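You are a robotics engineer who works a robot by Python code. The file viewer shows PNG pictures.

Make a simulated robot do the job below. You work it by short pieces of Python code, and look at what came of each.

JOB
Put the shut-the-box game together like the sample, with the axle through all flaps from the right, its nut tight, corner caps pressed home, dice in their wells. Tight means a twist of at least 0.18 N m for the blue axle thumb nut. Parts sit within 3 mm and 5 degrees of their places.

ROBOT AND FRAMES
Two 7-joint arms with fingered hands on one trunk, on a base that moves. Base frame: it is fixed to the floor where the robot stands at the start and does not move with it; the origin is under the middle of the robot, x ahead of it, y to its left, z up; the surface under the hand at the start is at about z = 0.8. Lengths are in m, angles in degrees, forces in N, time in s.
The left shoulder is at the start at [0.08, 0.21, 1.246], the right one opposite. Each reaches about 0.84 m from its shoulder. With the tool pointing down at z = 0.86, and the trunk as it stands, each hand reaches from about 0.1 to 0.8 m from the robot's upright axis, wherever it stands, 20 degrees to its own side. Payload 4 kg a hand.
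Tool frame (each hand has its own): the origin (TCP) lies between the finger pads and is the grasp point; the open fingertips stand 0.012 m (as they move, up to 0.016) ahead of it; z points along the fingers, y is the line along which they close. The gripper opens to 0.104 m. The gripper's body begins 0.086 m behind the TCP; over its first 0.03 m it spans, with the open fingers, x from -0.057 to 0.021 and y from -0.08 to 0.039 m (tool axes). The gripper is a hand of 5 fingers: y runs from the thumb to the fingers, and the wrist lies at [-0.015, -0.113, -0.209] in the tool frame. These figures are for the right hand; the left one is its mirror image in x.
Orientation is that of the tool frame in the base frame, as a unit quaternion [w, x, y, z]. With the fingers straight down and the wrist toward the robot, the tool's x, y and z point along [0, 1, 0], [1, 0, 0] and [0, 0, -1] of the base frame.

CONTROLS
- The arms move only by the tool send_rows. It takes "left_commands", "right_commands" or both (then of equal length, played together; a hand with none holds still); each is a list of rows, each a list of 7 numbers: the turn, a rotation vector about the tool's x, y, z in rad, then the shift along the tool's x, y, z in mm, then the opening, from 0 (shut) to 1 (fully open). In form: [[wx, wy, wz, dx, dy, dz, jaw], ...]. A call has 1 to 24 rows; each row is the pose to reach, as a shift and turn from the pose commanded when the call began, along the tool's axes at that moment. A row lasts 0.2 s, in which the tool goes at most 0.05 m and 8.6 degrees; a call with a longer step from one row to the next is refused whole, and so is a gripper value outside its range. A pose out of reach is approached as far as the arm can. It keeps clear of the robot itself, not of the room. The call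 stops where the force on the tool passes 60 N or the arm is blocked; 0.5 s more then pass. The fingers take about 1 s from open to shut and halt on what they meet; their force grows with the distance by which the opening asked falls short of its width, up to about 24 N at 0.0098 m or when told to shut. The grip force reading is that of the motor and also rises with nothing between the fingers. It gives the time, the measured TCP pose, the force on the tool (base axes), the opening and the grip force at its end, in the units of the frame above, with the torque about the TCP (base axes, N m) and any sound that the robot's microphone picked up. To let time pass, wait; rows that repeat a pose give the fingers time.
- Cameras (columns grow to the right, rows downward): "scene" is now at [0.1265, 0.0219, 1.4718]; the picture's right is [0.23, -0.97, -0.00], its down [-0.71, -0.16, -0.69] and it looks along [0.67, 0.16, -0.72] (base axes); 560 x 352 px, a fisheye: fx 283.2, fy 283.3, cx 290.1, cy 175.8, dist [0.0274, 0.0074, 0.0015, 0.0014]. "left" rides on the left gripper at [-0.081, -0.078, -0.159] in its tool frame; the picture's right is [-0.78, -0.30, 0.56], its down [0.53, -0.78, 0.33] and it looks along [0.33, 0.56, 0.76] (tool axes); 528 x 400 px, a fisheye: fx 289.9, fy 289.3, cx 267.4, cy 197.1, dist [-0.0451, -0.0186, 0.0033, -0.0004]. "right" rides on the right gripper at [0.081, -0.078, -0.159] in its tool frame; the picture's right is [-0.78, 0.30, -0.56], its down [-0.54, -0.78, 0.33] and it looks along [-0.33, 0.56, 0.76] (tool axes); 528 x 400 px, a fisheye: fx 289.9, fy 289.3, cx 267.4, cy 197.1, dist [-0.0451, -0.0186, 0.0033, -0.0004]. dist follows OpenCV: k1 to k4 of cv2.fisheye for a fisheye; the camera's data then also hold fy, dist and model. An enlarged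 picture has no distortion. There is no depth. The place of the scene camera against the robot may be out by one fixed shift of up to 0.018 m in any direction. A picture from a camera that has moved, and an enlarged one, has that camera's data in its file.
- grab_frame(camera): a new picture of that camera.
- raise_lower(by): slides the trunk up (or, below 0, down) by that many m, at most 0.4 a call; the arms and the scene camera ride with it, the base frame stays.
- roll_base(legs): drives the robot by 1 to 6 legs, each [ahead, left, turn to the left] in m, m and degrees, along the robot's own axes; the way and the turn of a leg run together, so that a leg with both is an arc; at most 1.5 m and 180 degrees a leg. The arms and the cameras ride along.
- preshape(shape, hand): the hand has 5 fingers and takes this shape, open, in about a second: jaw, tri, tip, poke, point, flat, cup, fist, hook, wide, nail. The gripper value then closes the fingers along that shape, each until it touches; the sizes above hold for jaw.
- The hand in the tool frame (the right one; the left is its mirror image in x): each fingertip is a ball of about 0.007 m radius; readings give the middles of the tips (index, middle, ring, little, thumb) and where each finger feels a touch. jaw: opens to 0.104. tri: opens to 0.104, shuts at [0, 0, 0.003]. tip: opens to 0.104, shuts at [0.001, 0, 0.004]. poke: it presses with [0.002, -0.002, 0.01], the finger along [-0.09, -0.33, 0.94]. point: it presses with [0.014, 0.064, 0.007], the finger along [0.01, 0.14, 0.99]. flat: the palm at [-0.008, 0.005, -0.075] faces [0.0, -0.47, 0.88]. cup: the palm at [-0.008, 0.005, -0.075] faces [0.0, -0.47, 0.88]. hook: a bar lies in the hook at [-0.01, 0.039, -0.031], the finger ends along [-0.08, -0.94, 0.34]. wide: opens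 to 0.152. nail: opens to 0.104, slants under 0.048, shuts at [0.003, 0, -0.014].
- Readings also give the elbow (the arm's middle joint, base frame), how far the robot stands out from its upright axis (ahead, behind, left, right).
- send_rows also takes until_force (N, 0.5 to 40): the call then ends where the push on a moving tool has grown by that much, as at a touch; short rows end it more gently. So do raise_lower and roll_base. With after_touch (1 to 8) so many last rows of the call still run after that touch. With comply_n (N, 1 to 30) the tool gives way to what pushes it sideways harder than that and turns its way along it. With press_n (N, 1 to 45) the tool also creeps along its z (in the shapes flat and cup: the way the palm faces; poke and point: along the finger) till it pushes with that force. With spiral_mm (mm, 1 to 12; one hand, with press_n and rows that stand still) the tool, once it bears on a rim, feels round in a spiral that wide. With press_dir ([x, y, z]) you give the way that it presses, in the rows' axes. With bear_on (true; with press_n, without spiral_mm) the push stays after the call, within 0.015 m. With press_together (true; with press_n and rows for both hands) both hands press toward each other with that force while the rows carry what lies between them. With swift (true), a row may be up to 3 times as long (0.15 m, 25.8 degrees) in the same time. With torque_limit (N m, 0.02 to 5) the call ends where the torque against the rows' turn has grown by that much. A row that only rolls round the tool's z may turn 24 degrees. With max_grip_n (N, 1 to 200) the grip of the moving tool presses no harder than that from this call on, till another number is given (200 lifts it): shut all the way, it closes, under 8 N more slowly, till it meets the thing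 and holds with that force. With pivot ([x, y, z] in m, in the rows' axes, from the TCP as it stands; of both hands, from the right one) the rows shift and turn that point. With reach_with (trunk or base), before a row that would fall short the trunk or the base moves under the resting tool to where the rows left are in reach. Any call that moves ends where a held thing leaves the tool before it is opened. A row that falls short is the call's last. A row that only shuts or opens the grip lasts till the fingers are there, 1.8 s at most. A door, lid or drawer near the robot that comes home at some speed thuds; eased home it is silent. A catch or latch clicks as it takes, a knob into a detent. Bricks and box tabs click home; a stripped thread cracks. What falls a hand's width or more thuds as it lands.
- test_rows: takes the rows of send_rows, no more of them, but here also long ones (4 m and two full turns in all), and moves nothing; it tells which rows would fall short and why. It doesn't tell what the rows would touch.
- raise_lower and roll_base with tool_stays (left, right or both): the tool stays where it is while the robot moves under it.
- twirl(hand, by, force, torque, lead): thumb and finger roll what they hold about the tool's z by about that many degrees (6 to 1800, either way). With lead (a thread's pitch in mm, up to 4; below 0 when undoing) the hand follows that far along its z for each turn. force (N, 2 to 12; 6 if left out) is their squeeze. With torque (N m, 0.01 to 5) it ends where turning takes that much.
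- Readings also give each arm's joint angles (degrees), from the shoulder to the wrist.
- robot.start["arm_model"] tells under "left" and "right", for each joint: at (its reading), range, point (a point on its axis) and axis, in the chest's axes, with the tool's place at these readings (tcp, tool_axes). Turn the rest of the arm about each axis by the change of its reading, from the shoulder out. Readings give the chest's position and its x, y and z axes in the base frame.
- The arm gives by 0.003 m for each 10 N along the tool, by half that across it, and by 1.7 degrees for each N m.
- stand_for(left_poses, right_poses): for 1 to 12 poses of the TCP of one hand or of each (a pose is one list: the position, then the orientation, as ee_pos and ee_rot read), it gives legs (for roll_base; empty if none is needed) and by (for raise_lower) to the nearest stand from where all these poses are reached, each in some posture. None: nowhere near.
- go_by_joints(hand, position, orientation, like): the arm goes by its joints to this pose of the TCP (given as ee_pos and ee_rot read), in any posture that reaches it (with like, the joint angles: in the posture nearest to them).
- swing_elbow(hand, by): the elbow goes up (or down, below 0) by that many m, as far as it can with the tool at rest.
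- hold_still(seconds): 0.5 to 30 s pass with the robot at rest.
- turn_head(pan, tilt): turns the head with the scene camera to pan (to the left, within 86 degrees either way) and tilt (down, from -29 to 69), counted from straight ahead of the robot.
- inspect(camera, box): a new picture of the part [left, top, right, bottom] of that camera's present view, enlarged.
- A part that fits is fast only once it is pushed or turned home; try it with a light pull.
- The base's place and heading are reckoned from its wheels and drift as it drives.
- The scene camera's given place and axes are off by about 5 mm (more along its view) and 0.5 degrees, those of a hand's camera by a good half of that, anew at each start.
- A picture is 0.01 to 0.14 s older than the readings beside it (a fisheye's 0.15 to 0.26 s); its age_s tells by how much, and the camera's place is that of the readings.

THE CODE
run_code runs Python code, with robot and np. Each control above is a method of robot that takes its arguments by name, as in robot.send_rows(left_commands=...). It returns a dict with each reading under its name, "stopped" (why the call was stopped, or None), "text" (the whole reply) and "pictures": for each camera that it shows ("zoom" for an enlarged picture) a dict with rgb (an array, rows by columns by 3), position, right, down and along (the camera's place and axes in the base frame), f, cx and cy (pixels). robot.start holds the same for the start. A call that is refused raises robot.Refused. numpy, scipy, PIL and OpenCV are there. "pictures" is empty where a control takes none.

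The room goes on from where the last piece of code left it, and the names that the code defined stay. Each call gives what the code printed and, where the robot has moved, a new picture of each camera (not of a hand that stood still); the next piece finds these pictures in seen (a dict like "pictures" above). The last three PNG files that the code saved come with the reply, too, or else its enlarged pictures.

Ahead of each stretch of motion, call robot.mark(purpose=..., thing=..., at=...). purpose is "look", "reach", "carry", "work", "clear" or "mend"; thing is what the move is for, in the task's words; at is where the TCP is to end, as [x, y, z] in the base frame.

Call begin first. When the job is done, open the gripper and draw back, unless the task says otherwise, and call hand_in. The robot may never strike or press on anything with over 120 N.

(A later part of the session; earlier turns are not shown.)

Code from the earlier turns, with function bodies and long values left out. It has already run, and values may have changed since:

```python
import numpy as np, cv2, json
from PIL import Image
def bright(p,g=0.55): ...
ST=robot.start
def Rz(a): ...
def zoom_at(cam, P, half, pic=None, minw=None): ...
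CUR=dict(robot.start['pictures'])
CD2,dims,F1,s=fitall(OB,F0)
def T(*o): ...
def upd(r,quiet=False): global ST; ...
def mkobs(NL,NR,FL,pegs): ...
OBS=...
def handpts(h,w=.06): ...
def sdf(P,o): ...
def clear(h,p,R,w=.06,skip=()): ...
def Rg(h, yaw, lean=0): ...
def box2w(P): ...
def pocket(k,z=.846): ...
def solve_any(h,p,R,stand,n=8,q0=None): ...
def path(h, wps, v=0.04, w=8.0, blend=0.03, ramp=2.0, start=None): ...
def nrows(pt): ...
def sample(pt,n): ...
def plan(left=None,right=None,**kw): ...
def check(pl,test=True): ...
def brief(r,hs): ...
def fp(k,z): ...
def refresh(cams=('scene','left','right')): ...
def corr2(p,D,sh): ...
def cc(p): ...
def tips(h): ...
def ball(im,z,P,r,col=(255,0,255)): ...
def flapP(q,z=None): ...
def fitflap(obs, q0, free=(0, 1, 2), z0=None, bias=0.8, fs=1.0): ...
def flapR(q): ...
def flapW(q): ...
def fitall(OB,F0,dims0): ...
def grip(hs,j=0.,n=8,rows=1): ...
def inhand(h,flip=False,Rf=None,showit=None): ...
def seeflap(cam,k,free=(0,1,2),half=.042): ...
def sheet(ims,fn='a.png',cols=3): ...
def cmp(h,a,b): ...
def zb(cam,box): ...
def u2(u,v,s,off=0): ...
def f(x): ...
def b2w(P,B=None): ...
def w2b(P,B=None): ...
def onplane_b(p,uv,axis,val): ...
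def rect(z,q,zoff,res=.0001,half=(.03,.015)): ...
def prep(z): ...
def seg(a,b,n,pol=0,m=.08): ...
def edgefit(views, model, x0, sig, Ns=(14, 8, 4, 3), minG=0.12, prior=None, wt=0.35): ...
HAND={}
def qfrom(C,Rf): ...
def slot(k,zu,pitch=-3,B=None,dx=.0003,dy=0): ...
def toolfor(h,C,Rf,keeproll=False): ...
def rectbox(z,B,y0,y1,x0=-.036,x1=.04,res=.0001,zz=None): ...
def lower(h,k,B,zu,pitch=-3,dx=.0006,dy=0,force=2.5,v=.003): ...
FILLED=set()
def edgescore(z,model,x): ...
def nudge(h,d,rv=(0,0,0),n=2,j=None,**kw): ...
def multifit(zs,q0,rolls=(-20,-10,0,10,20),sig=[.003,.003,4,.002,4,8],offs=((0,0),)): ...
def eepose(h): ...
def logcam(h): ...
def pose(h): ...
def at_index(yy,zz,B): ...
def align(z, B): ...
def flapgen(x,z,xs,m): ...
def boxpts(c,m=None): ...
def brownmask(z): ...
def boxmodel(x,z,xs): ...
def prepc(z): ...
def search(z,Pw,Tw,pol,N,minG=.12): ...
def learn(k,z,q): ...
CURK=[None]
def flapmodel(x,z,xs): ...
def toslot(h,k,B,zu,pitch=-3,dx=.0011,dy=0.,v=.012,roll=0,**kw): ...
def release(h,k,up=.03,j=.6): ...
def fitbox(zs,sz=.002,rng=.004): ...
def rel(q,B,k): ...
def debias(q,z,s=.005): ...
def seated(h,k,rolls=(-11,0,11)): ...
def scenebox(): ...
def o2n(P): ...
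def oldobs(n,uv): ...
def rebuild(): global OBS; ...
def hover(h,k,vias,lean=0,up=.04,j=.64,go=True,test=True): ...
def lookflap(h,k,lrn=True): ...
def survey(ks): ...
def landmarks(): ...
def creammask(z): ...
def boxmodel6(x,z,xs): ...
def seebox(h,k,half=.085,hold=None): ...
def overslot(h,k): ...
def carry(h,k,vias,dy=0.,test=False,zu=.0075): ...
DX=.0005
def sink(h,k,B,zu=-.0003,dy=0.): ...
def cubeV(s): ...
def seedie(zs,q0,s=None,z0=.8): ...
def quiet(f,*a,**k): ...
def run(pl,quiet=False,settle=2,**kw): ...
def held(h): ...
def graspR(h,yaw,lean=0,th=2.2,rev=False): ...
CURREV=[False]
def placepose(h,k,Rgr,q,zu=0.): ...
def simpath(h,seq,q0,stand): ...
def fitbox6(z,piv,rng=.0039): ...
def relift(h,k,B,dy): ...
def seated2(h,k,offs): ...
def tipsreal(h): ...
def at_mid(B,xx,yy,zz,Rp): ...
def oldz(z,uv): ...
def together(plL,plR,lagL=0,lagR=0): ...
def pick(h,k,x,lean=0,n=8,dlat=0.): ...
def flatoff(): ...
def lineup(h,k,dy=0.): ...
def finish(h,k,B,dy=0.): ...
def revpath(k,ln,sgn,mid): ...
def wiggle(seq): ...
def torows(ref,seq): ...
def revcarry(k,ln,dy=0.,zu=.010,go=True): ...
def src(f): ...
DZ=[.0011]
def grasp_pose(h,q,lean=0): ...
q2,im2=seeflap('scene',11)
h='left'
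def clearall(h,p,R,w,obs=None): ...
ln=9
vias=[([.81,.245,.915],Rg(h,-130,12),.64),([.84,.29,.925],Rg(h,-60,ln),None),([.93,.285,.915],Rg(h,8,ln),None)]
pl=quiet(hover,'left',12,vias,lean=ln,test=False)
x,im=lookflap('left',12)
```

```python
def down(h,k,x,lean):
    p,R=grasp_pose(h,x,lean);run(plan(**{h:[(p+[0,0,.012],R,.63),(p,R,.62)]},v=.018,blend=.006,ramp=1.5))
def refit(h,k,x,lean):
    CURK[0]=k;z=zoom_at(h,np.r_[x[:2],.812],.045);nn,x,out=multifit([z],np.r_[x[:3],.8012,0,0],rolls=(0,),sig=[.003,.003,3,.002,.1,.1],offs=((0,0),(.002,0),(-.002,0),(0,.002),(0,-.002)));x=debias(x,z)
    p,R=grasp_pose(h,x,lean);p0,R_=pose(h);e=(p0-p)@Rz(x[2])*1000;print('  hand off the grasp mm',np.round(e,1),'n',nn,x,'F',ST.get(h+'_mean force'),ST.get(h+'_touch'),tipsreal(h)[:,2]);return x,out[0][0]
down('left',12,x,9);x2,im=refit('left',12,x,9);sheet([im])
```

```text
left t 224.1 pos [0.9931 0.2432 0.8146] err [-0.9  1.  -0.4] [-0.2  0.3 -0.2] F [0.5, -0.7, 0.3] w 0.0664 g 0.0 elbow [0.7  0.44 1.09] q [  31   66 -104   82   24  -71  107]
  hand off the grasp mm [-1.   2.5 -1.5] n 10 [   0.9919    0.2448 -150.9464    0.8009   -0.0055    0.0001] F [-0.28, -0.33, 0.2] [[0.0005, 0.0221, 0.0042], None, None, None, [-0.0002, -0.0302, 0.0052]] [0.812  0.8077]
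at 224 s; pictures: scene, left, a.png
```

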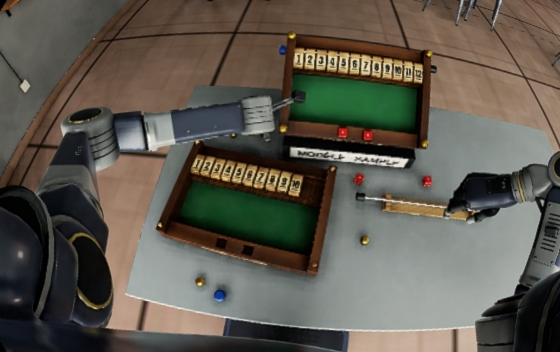

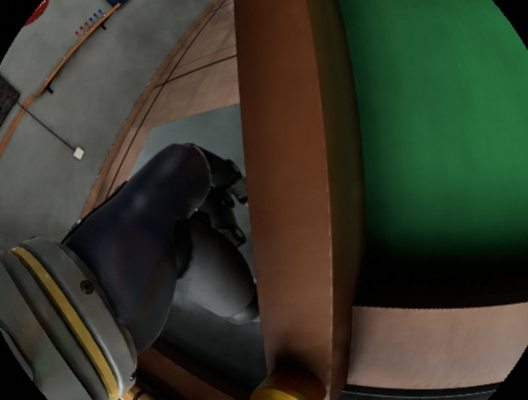

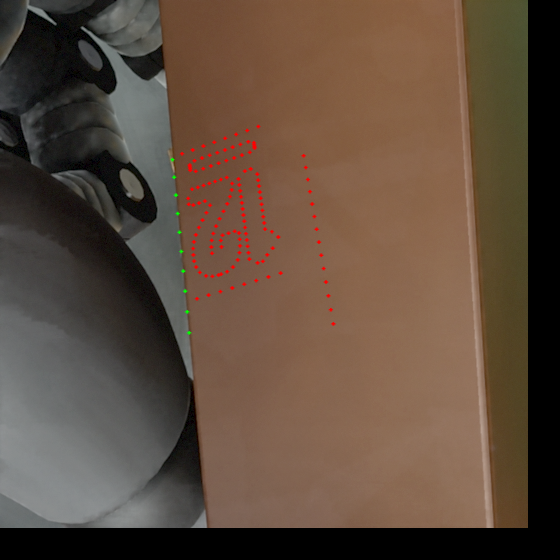

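```python
r=grip(['left'],n=8);print(r.get('left_touch'),r.get('left_mean force'))
p,R=pose('left');HAND['left']=(R.T@(np.r_[x[:2],.8085]-p),R.T@Rz(x[2]));print(HAND['left'][0])
```

```text
left t 225.4 pos [0.9936, 0.244, 0.8159] F [0.1, -0.1, 0.8] w 0.0461 g 7.7 elbow [0.6986, 0.4426, 1.0897] q [30.8, 66.1, -104.1, 81.7, 23.8, -71.0, 107.0]
{'left_mean force': [0.1, 0.24, 0.36], 'left_touch': [[-0.0001, 0.0236, 0.004], None, None, None, [0.0, -0.0287, 0.0044]], 'right_mean force': [0.05, 0.05, 0.32], "left joints allow a turn about the tool's z of": [180.0, -120.0]}
  tips [[0.0001, 0.0293, 0.005], [0.001, -0.0328, 0.0026]]
[[-0.0001, 0.0236, 0.004], None, None, None, [0.0, -0.0287, 0.0044]] [0.1, 0.24, 0.36]
[-0.0009  0.0005  0.0063]
at 225 s; pictures: scene, left
```

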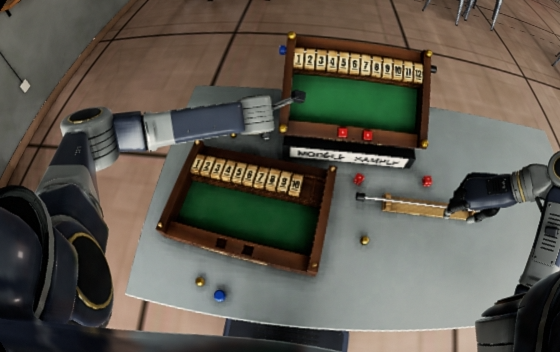

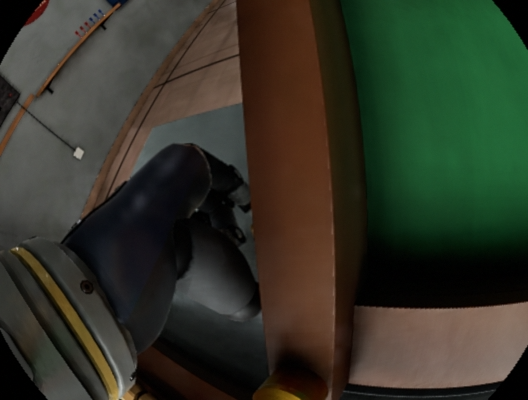

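```python
t,Rt=HAND['left'];HAND['left']=(np.array([t[0],-.0025,.0055]),Rt);ln=9
C,Rf=slot(12,.835+.022,-5,dx=.0002,dy=.002);p,R=toolfor(h,C,Rf);robot.mark(purpose='carry',thing='flap 12',at=list(p-[0,0,.022]))
p0=pose(h)[0];wp=[(p0+[-.003,.008,.055],None,None),([.92,.29,.91],Rg(h,5,ln),None),([.83,.275,.925],Rg(h,-60,ln),None),([.80,.16,.92],Rg(h,-130,ln),None),(p+[-.005,.005,.04],R,None),(p,R,None)]
pl=plan(left=wp,v=.035,blend=.035,ramp=2.5);check(pl,True)
print([ (i,clear(h,p,R,.046)[0]) for i,(p,R,j) in enumerate(pl[h])][::3])
print('right hand',pose('right')[0],ST['right_elbow'])
```

```text
left rows 33 clearance ((11, 'tip', 'wall'), 32)
   every row is in reach
left fingertips at the last pose, as now bent (base frame): [[0.803, 0.057, 0.865], [0.834, 0.04, 0.916], [0.838, 0.023, 0.922], [0.839, 0.011, 0.927], [0.865, 0.057, 0.867]]
[(0, (22, 'wrist', 'scap')), (3, (57, 'thumb', 'sample')), (6, (89, 'tip', 'wall')), (9, (86, 'tip', 'wall')), (12, (85, 'tip', 'wall')), (15, (91, 'tip', 'wall')), (18, (77, 'curl', 'scap')), (21, (77, 'curl', 'scap')), (24, (85, 'thumb', 'scap')), (27, (70, 'tip', 'wall')), (30, (36, 'tip', 'wall'))]
right hand [ 0.8017 -0.251   0.9079] [0.5508, -0.3381, 0.9729]
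at 225 s; pictures: scene
```

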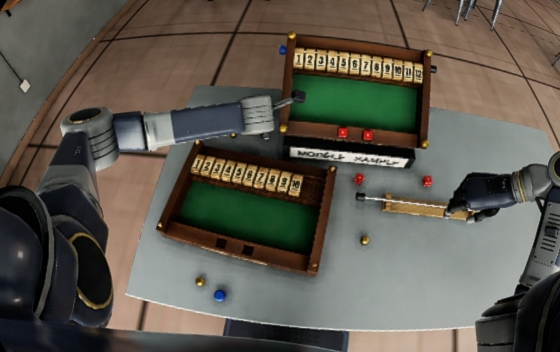

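```python
r=quiet(run,pl);print(np.array(ST['left_fingertips'])[[0,4]],ST['left_gripper_width'],ST.get('left_touch'))
B,ims=overslot('left',12);sheet(ims)
```

```text
moved left t 232.9 pos [0.8332 0.0553 0.8688] err [ 2.9 -1.2 -1.4] [ 0.4 -0.   0.3] F [-0.6, -0.2, 0.0] w 0.0451 g 7.7 
[[ 0.0001  0.0293  0.005 ]
 [ 0.001  -0.0328  0.0026]] 0.0451 [[0.0004, 0.0244, 0.0035], None, None, None, [0.0, -0.027, 0.004]]
left held [ 0.8351  0.0565  1.044   0.854  -3.8456  0.0789] in tool [-0.  -1.8  6.9] n 146
left box [0.8306 0.2039 0.7393 0.8333] [-0.03 -0.04] n 147
   flap vs pocket mm [ 2.68  1.13 20.73] yaw 0.3 pitch -3.8 roll 0.1
at 233 s; pictures: scene, left, a.png
```

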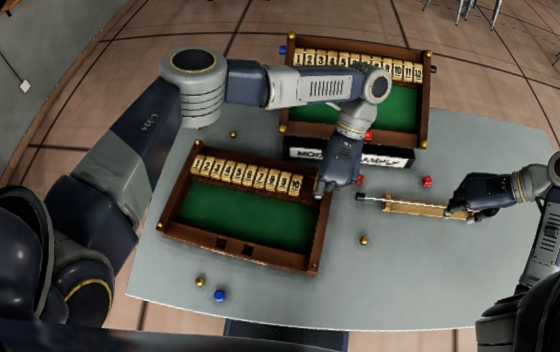

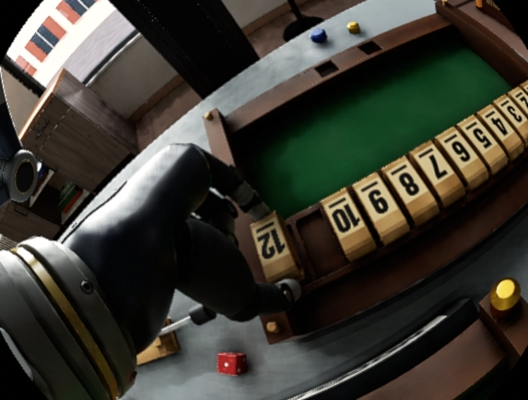

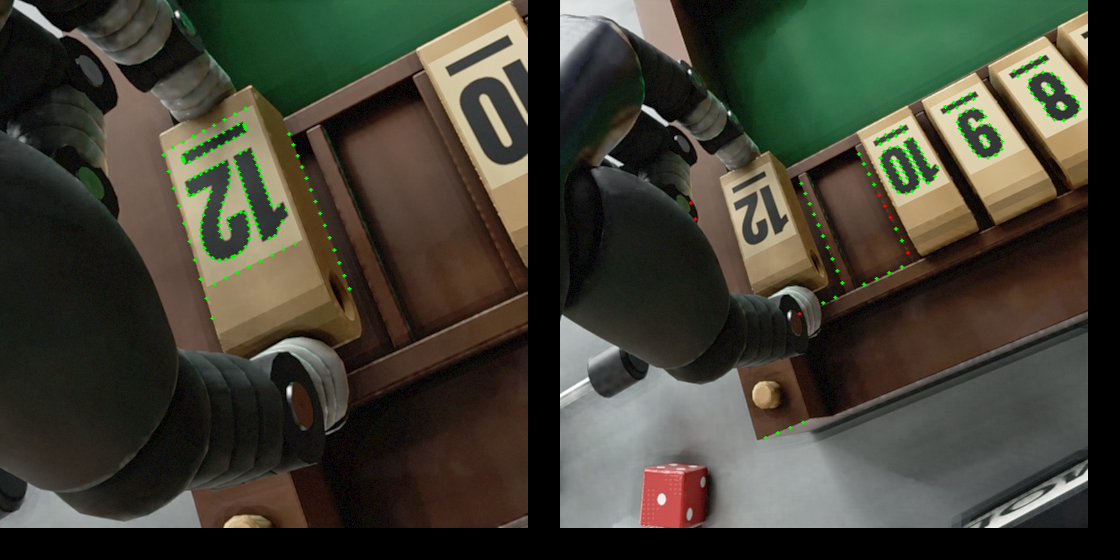

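```python
def tp(h,k,B,zu,dy,pitch=-5,dx=None):
    C,Rf=slot(k,B['zd']+zu,pitch,B,DX if dx is None else dx,dy);return toolfor(h,C,Rf)
a=tp(h,12,B,.018,.0025);b=tp(h,12,B,.011,.0025);c=tp(h,12,B,.0046,-.0003)
quiet(run,plan(left=[(*a,None),(*b,None),(*c,None)],v=.005,blend=.002,ramp=1.5))
B,ims=quiet(overslot,'left',12);print(flatoff(),ST.get('left_mean force'),ST['left_fingertips'][0],ST['left_fingertips'][4],ST.get('left_touch'));sheet(ims)
```

```text
moved left t 234.6 pos [0.8302 0.0531 0.8536] err [-0.8 -0.8  1. ] [-0.   0.2  0.1] F [0.0, 2.4, 0.6] w 0.0453 g 7.8 
left held [ 0.8321  0.0548  0.8045  0.8389 -4.4619 -0.2183] in tool [-0.6 -1.7  7. ] n 132
   flap vs pocket mm [-0.42 -0.51  5.53] yaw 0.17 pitch -4.5 roll -0.2
-0.6055836648772808 [-0.1, 2.07, 0.75] [0.0001, 0.0293, 0.005] [0.001, -0.0328, 0.0026] [[0.0004, 0.0236, 0.004], None, None, None, [-0.0002, -0.0271, 0.0042]]
at 235 s; pictures: scene, left, a.png
```

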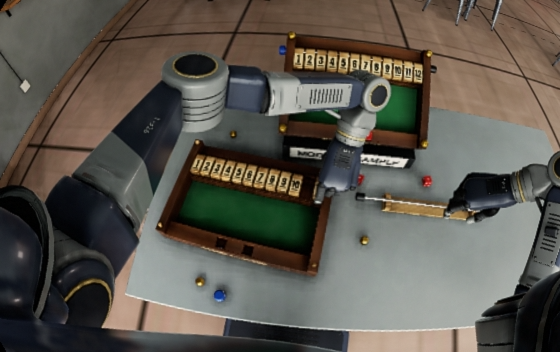

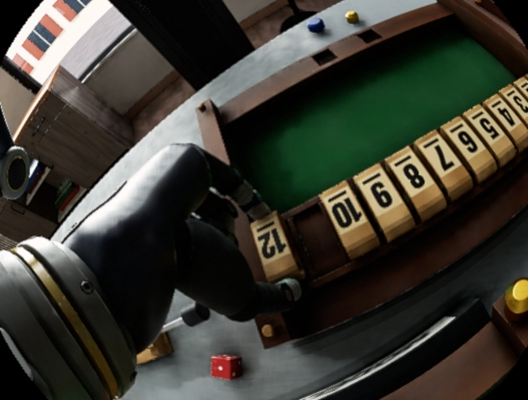

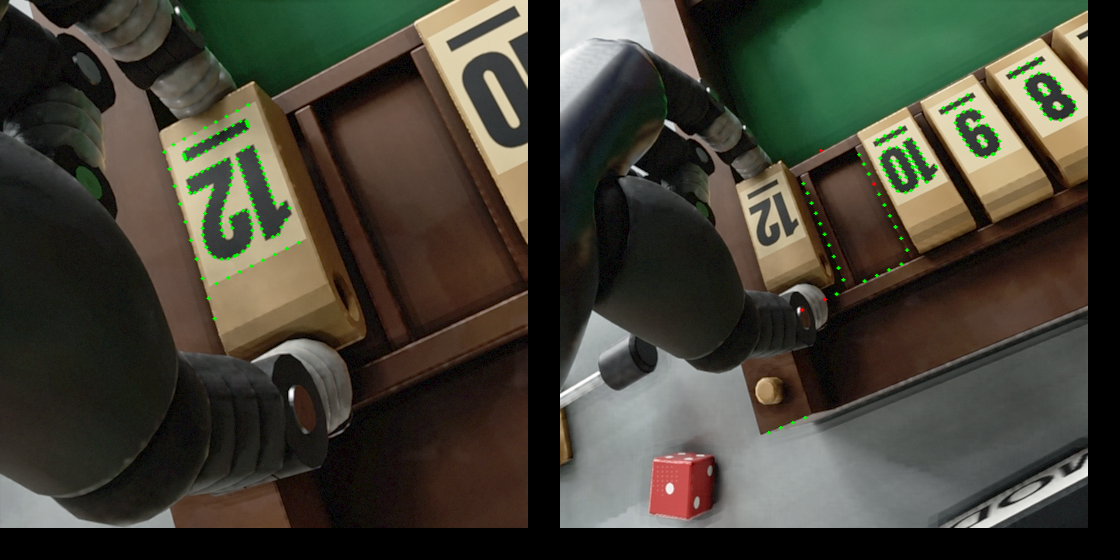

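```python
release.__defaults__=(.03,.64)
B,ims=quiet(finish,'left',12,B,dy=-.0002);print(FILLED);sheet(ims)
```

```text
moved left t 235.9 pos [0.8313 0.0551 0.8484] err [0.7 1.8 0.2] [0.  0.  0.1] F [-0.1, 0.0, 0.2] w 0.0454 g 7.9 
left held [ 0.8332  0.0572  1.0003  0.8336 -3.9137 -0.1594] in tool [-0.9 -1.7  7. ] n 122
   flap vs pocket mm [ 0.83 -0.5  -0.36] yaw 0.29 pitch -3.9 roll -0.2
  moved left t 238.1 pos [0.8302 0.0541 0.8789] err [-1.1 -1.   0.5] [ 0.  -0.1 -0.1] F [0.3, 0.6, 0.0] w 0.0667 g 0.1 
   flap 12 off its seat mm [ 0.88 -0.51 -0.37] yaw 0.3 pitch 0.4 roll -0.2 n 122
{1, 2, 3, 4, 5, 6, 7, 8, 9, 10, 12}
at 238 s; pictures: scene, left, a.png
```

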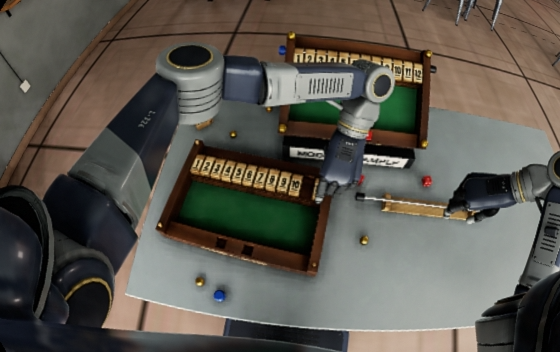

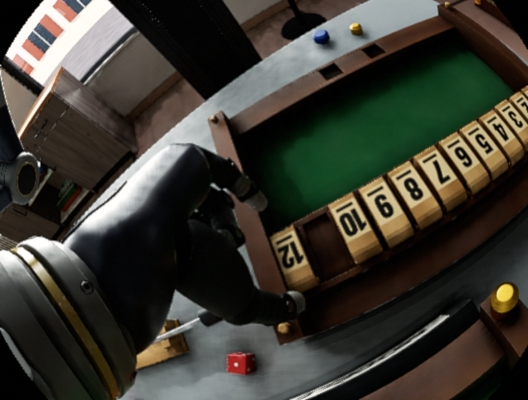

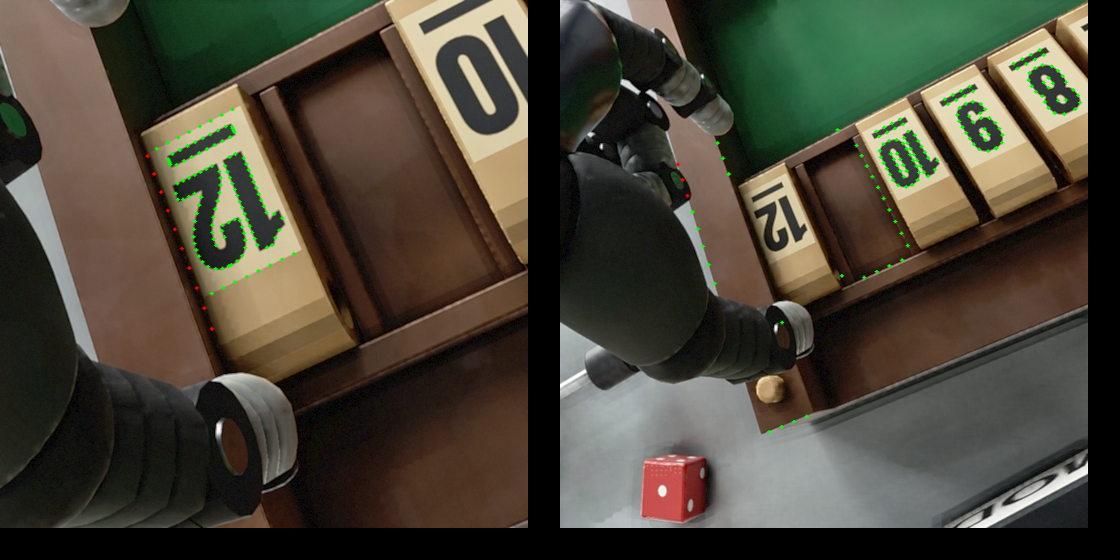

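```python
refresh()
VW={}
BV=B
VW['head']=zoom_at('left',[.847,-.05,.8235],.04);VW['die1']=zoom_at('left',[.90,-.034,.81],.03);VW['wells']=zoom_at('left',[.67,.205,.83],.075);VW['nut']=zoom_at('left',[.56,.23,.81],.06);VW['pegFR']=zoom_at('left',b2w([-.177,-.17,.856]),.03);VW['pegFL']=zoom_at('left',b2w([-.177,.17,.856]),.03)
sheet([bright(z,.6) for z in VW.values()]);print(B)
```

```text
{'x': np.float64(0.830314440945923), 'y': np.float64(0.20594164810083215), 'yaw': np.float64(0.6981441026322385), 'zd': np.float64(0.8345841205974714), 'P': 0.027, 'Lp': 0.0526, 'hw': 0.00195}
at 238 s; pictures: a.png
```

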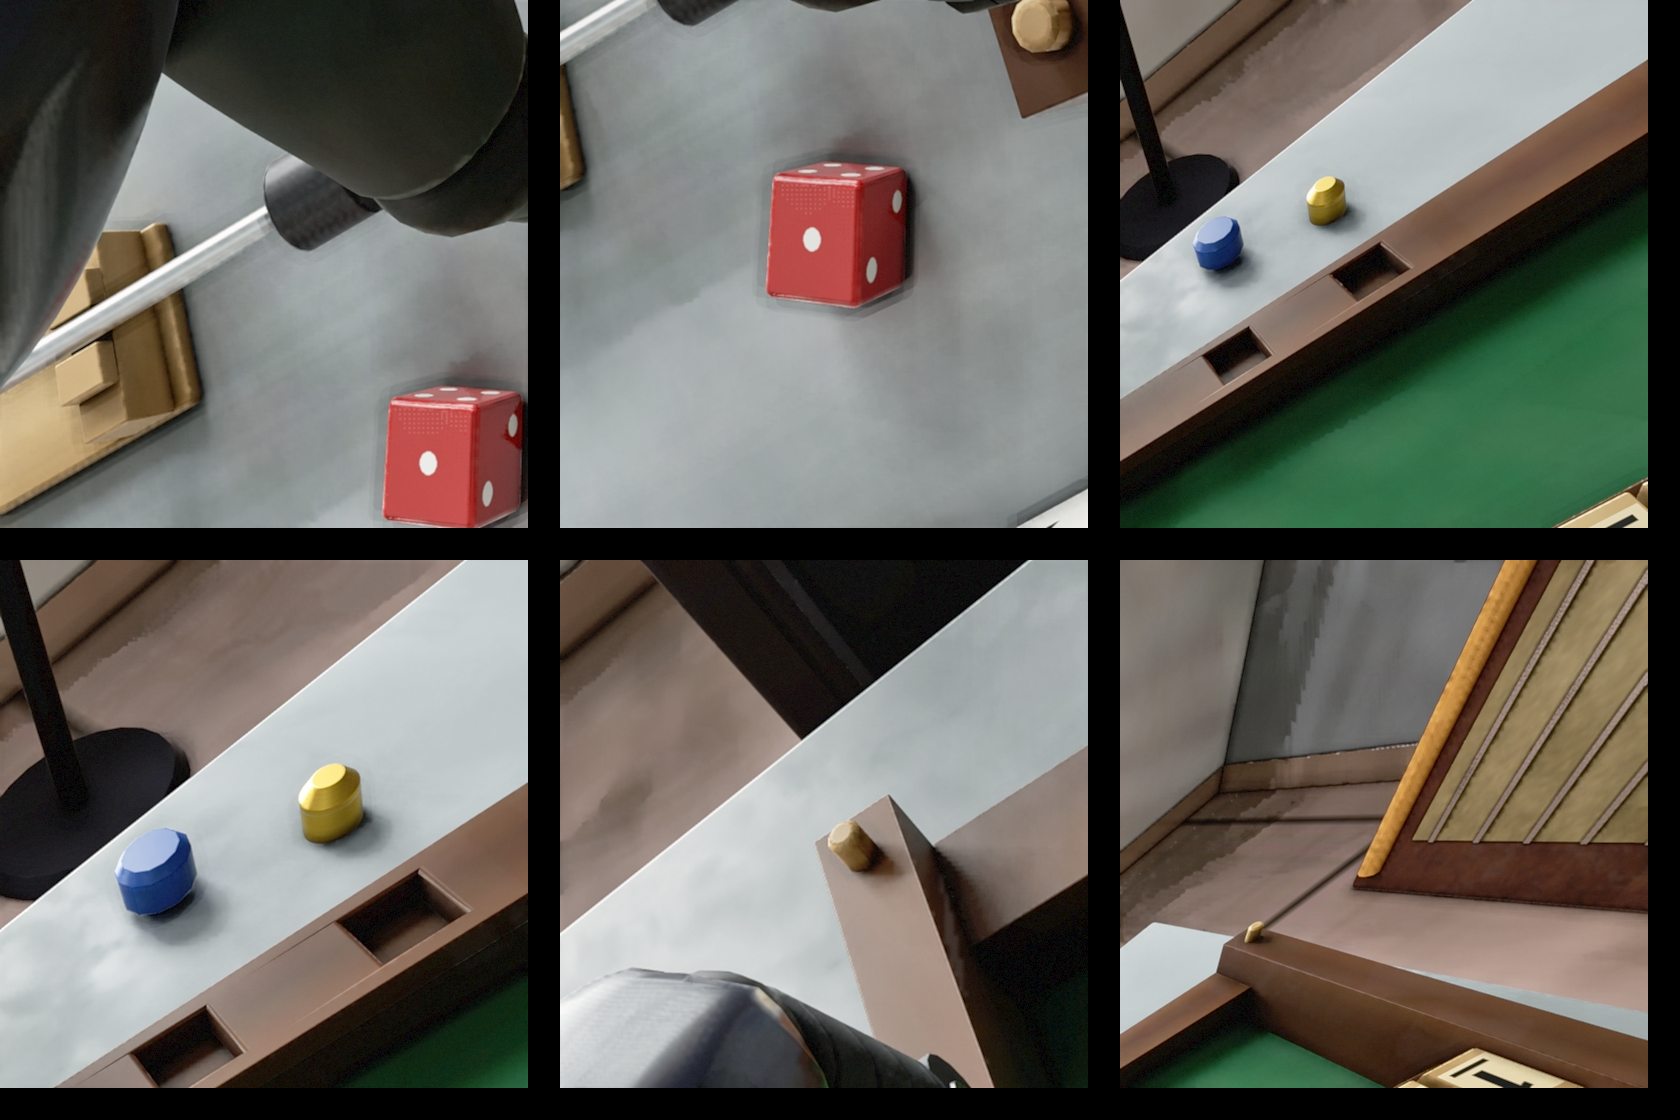

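```python
CURREV[0]=False;ln=8;release.__defaults__=(.03,.62)
vias=[([.815,.13,.925],Rg(h,-140,ln),.64),([.86,.29,.935],Rg(h,-80,ln),None)]
pl=hover('left',11,vias,lean=ln,go=False)
print([ (i,clear(h,p,R,j*.104)[0]) for i,(p,R,j) in enumerate(pl[h])][::3])
if min(clear(h,p,R,j*.104)[0][0] for p,R,j in pl[h][1:])>12:
    quiet(run,pl);x,im=lookflap('left',11);sheet([im])
```

```text
left rows 20 clearance ((20, 'tip', 'wall'), 0)
   every row is in reach
left fingertips at the last pose, as now bent (base frame): [[1.012, 0.388, 0.847], [0.99, 0.427, 0.899], [0.998, 0.442, 0.904], [1.005, 0.452, 0.908], [0.949, 0.44, 0.851]]
[(0, (20, 'tip', 'wall')), (3, (56, 'tip', 'wall')), (6, (67, 'thumb', 'scap')), (9, (72, 'curl', 'scap')), (12, (82, 'tip', 'peg')), (15, (40, 'tip', 'peg')), (18, (70, 'tip', 'wall'))]
  moved left t 242.7 pos [0.9817 0.4118 0.8515] err [ 0.7 -1.5 -2.5] [-0.3 -0.2 -0. ] F [0.3, 1.1, 0.5] w 0.0667 g 0.1 
left flap 11 [  0.9804   0.4119 -39.2146   0.8      0.       0.    ] res 0.59 moved [ 0.2 -1.4] 0.4
glyph 73
  flap 11 [  0.9803   0.412  -38.9996   0.8003  -0.0125   0.0406] n 143
at 243 s; pictures: scene, left, a.png
```

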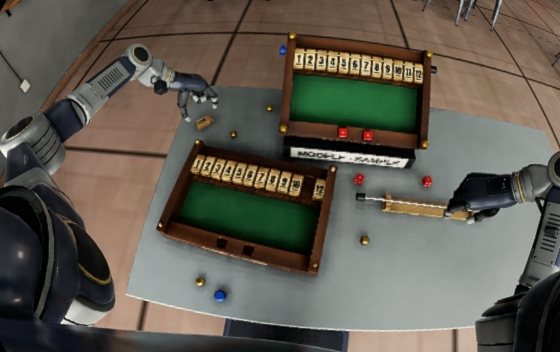

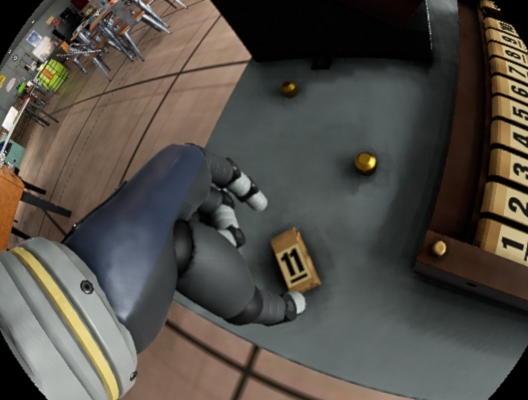

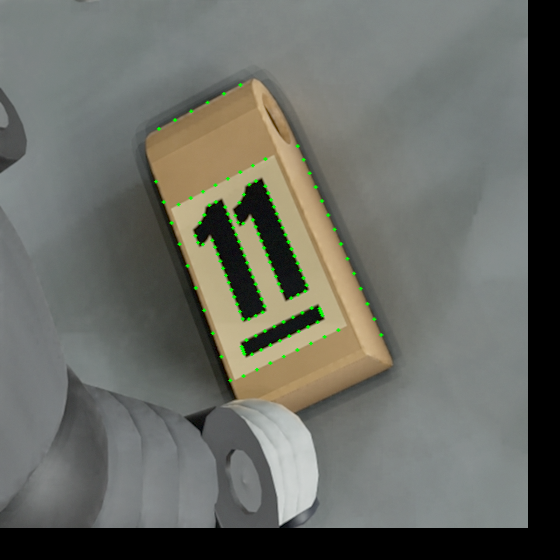

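```python
refresh()
VW['capC_l']=zoom_at('left',[.955,.315,.808],.02);VW['capD_l']=zoom_at('left',[1.065,.25,.808],.02);VW['pegBL_l']=zoom_at('left',b2w([.049,.17,.856]),.02)
VW['capC_s']=zoom_at('scene',[.955,.315,.808],.02);VW['capD_s']=zoom_at('scene',[1.065,.25,.808],.02)
ims=survey([7,12])
sheet([bright(VW[k],.6) for k in('capC_l','capD_l','pegBL_l','capC_s','capD_s')]+[np.hstack(ims)],'b.png')
im=quiet(pick,'left',11,x,lean=ln);sheet(im)
```

```text
seat 7 [0.36 0.31 0.3 ] -0.09 n 97 | free [0.1 0.1 0.9] [-0.3 -0.8] 97
seat 12 [ 0.85 -0.5   0.3 ] 0.13 n 128 | free [ 0.6 -0.2  1. ] [-0.3  2. ] 130
  moved left t 244.4 pos [0.9821 0.4144 0.8144] err [ 1.   2.5 -0. ] [ 0.2  0.  -0.1] F [0.3, 0.2, -0.4] w 0.0616 g 0.0 
  hand off the grasp mm [0.4 1.3 0.9] n 143
  moved left t 245.1 pos [0.9812 0.4127 0.815 ] err [ 0.2 -0.9  1.5] [-0.3 -0.1 -0.2] F [0.4, -0.2, -0.2] w 0.0616 g 0.1 
  hand off the grasp mm [-0.1 -1.   0.3] n 143
left held [  0.9811   0.4133 -39.6974   0.8005  -0.1391   0.3034] in tool [ 1.3 -0.2  6.3] n 141
held: touch [[-0.0011, 0.025, 0.0048], None, None, None, [-0.0001, -0.0271, 0.0032]] [0.01, -0.06, -0.14]
at 246 s; pictures: scene, left, b.png, a.png
```

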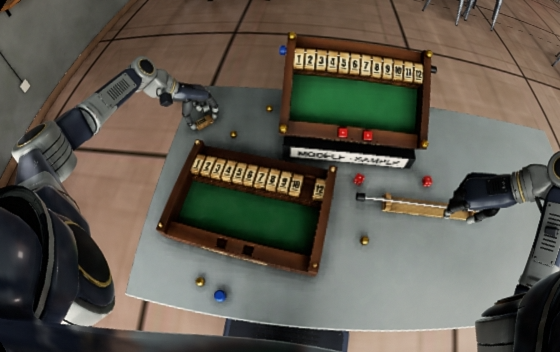

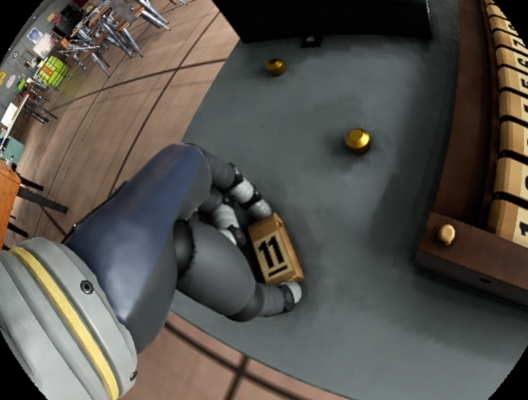

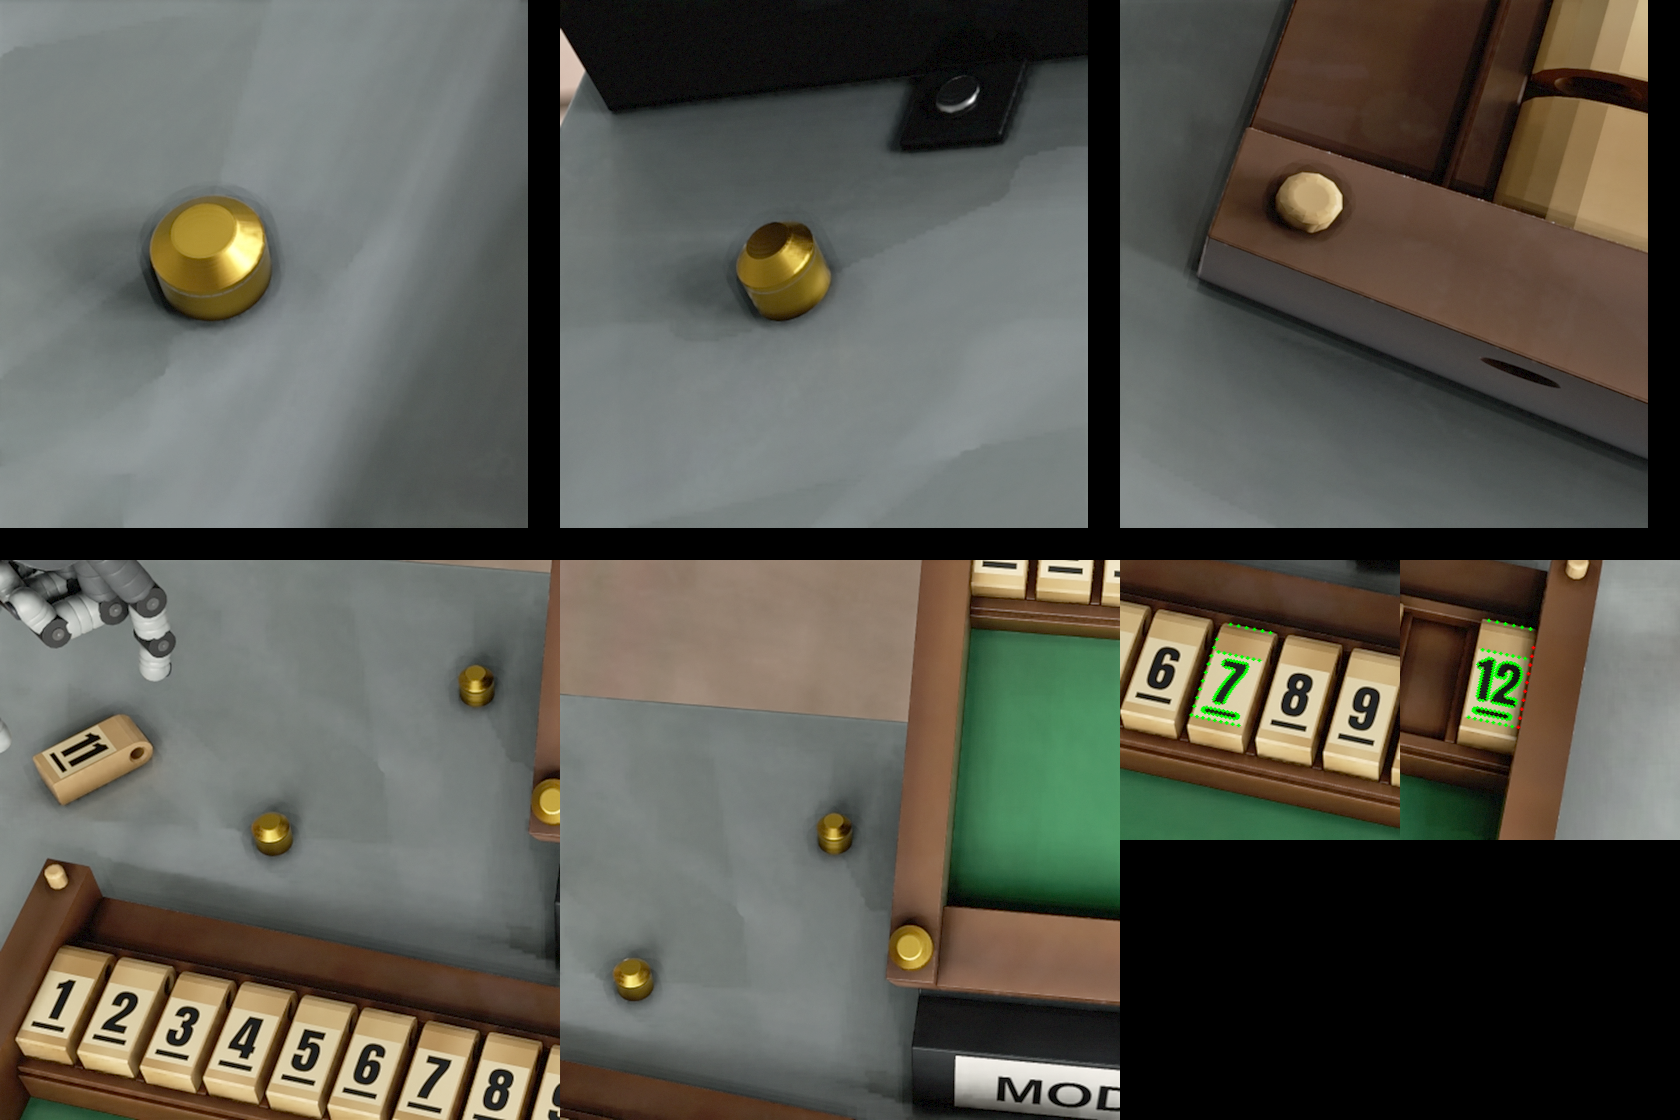

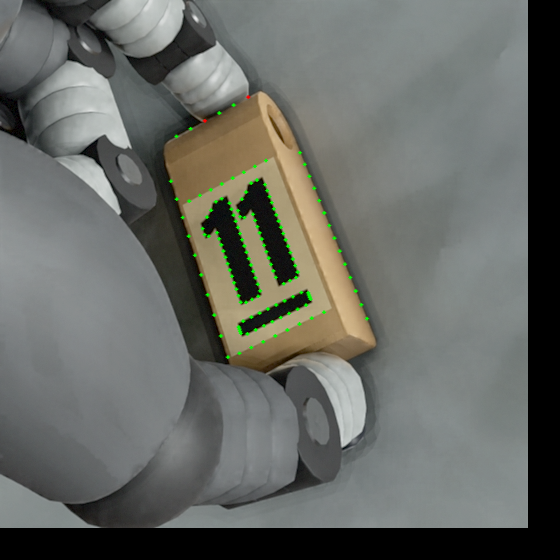

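```python
VW['pegBL_l2']=zoom_at('left',b2w([.04,.17,.85]),.03)
quiet(carry,'left',11,[([.92,.36,.905],Rg(h,-25,ln),None),([.84,.2,.91],'slot',None)],zu=.015)
B,ims=quiet(lineup,'left',11,dy=.0001);print(flatoff(),ST.get('left_mean force'));sheet(ims)
```

```text
left rows 14 clearance ((30, 'tip', 'wall'), 13)
  moved left t 249.8 pos [0.8317 0.0828 0.8644] err [-0.7 -0.2 -0.1] [0.2 0.  0.1] F [0.1, -0.7, 0.4] w 0.0465 g 8.0 
left held [ 0.8324  0.0827  1.2674  0.8496 -3.7699 -0.43  ] in tool [0.9 0.3 6.7] n 138
   flap vs pocket mm [-0.03 -1.31 15.68] yaw 0.48 pitch -3.8 roll -0.4
  moved left t 251.4 pos [0.8324 0.0823 0.8522] err [ 0.3 -1.9 -1.2] [-0.1 -0.   0. ] F [0.8, -0.1, 0.4] w 0.046 g 8.5 
left held [ 0.8332  0.0823  0.9845  0.8375 -4.9297  0.335 ] in tool [1.  0.3 6.7] n 127
   flap vs pocket mm [ 0.53 -0.35  4.51] yaw 0.11 pitch -4.9 roll 0.3
  moved left t 252.3 pos [0.8328 0.0843 0.8541] err [0.5 1.6 2.7] [0.2 0.  0. ] F [-0.6, -0.5, 0.1] w 0.0461 g 7.8 
left held [ 0.8335  0.0845  0.3852  0.8394 -5.3328  0.3544] in tool [1.1 0.2 6.7] n 126
   flap vs pocket mm [-0.24  0.88  4.43] yaw -0.44 pitch -5.3 roll 0.4
  moved left t 253.2 pos [0.8327 0.0822 0.8516] err [-0.8 -1.5 -1.7] [-0.2 -0.  -0.1] F [0.1, 0.3, 0.9] w 0.0461 g 7.5 
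left held [ 0.8334  0.0824  0.721   0.8368 -5.0097 -0.0586] in tool [1.1 0.2 6.7] n 126
   flap vs pocket mm [0.53 0.15 2.69] yaw 0.06 pitch -5.0 roll -0.1
0.12108057044743345 [0.31, 0.1, -0.44]
at 253 s; pictures: scene, left, a.png
```

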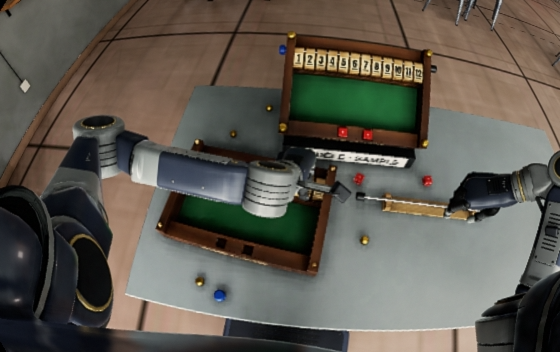

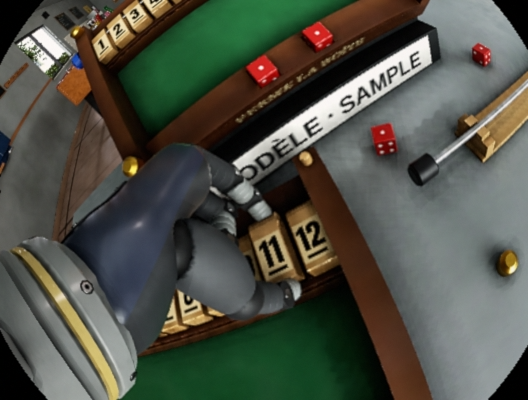

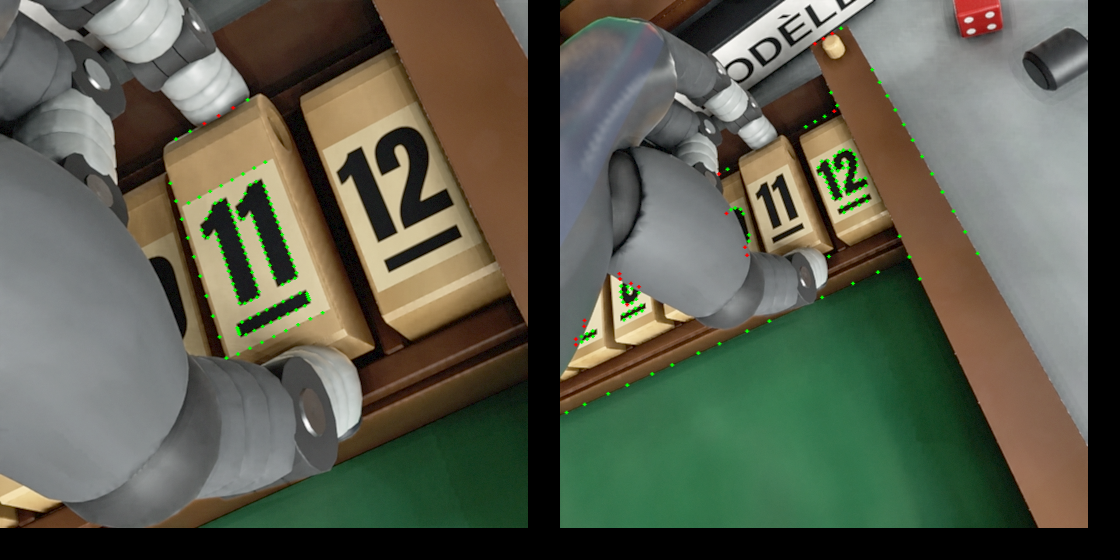

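```python
B,ims=quiet(finish,'left',11,B,dy=.0001);print(FILLED);sheet(ims)
```

```text
moved left t 254.1 pos [0.8328 0.084  0.8484] err [ 0.   1.7 -0.6] [ 0.1 -0.1  0.1] F [-0.5, 0.1, 0.0] w 0.0461 g 7.9 
left held [ 0.8334  0.0841  0.854   0.8336 -5.0983  0.0673] in tool [1.2 0.2 6.7] n 126
   flap vs pocket mm [ 1.06  0.27 -0.02] yaw 0.04 pitch -5.1 roll 0.1
  moved left t 256.3 pos [0.8337 0.0842 0.8792] err [0.9 0.2 0.8] [ 0.   0.  -0.1] F [0.4, -0.4, -0.5] w 0.0658 g 0.1 
   flap 11 off its seat mm [0.85 0.36 0.2 ] yaw 0.1 pitch -0.1 roll 0.4 n 129
{1, 2, 3, 4, 5, 6, 7, 8, 9, 10, 11, 12}
at 256 s; pictures: scene, left, a.png
```

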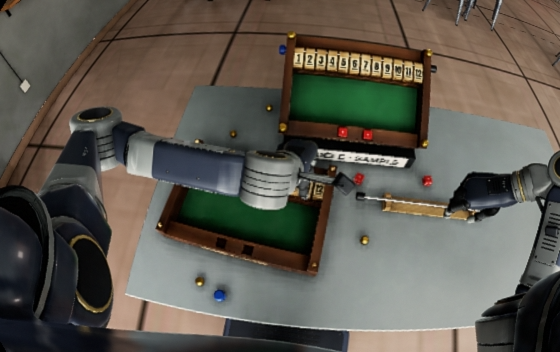

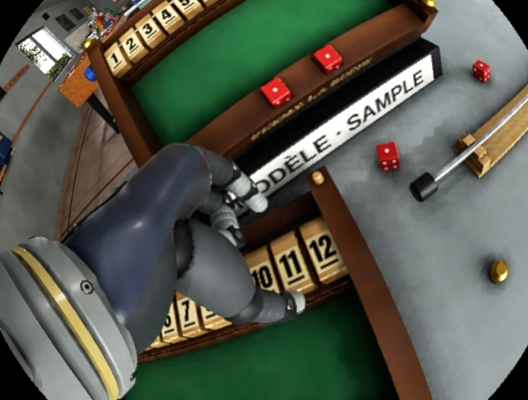

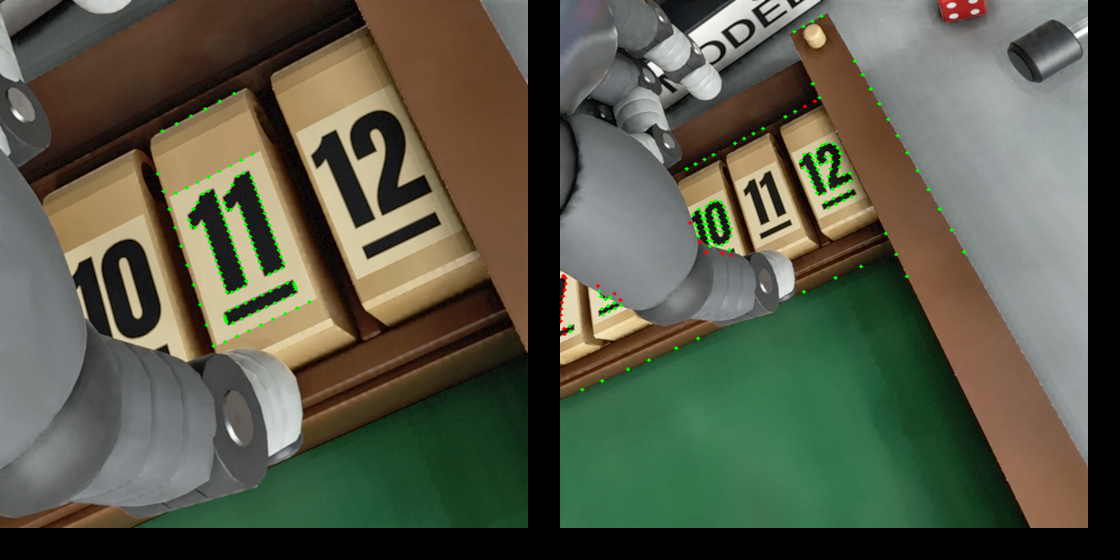

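```python
refresh();BV2=B
for k,P,hf in(('head2',[.85,-.075,.8235],.06),('hole_l',b2w([.03,-.18,.84]),.035),('die1_2',[.90,-.034,.81],.02),('die2_2',[.938,-.215,.81],.03),('capB_l',[.745,-.067,.808],.02),('sdice',[.97,0,.91],.08)):
    VW[k]=zoom_at('left',P,hf)
sheet([bright(VW[k],.55) for k in('head2','hole_l','die1_2','die2_2','capB_l','sdice')])
Image.fromarray(bright(CUR['right'],.7)).resize((1056,800),Image.LANCZOS).save('b.png')
print(pose('right'),ST['right_joint angles'],ST['left_joint angles'])
print({k:v for k,v in ST.items() if 'allow' in k or 'chest' in k or 'base' in k})
print([ (j['range']) for j in robot.start['arm_model']['right']['joints']] if 'joints' in robot.start['arm_model']['right'] else robot.start['arm_model']['right'])
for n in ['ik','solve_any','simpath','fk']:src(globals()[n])
```

```text
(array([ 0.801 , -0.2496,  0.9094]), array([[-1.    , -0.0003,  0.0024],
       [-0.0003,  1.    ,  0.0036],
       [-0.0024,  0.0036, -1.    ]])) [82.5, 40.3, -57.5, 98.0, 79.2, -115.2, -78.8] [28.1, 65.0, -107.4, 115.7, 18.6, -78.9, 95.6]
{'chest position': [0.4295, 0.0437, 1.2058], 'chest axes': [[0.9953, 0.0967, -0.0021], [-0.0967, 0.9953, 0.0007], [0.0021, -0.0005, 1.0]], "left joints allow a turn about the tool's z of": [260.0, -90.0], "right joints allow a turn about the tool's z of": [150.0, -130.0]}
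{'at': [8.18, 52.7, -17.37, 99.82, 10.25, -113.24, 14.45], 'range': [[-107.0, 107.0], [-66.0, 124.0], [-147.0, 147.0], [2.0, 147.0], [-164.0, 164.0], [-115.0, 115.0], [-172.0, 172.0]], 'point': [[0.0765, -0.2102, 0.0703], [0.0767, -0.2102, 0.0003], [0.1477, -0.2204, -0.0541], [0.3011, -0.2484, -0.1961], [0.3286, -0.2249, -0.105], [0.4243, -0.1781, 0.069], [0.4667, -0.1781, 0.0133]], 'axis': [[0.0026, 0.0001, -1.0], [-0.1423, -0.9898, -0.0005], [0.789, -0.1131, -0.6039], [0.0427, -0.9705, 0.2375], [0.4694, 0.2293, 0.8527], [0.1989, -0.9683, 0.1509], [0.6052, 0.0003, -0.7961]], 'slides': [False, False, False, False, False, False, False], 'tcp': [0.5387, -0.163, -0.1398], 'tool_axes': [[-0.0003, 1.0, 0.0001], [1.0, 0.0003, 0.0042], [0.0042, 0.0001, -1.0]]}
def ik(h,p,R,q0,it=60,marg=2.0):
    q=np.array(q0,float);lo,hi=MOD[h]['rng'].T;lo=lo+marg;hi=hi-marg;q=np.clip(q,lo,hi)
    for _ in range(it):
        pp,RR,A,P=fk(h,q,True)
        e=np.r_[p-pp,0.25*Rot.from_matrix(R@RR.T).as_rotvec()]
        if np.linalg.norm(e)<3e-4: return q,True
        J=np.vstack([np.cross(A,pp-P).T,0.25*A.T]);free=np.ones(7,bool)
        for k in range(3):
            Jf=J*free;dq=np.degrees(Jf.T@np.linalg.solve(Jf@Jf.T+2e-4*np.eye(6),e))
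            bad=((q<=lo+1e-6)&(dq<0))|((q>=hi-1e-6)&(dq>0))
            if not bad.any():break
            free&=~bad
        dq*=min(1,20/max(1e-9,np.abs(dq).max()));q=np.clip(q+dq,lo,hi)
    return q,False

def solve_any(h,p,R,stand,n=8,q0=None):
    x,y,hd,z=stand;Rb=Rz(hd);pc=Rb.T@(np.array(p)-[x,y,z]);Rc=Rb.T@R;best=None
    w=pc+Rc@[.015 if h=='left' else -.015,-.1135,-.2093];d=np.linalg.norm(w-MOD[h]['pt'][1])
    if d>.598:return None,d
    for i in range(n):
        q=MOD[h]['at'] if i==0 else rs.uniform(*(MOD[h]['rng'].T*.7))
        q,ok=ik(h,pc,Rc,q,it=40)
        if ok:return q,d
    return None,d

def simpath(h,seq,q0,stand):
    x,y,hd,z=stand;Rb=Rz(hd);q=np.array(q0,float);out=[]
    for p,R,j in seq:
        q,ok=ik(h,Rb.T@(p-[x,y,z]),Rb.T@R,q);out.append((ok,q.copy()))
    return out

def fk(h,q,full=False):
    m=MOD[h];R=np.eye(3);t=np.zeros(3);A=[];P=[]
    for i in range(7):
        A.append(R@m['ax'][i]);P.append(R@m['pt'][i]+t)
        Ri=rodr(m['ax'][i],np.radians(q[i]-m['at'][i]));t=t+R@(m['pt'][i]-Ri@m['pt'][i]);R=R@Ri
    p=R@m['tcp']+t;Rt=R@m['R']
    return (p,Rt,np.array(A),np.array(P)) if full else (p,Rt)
at 256 s; pictures: a.png, b.png
```

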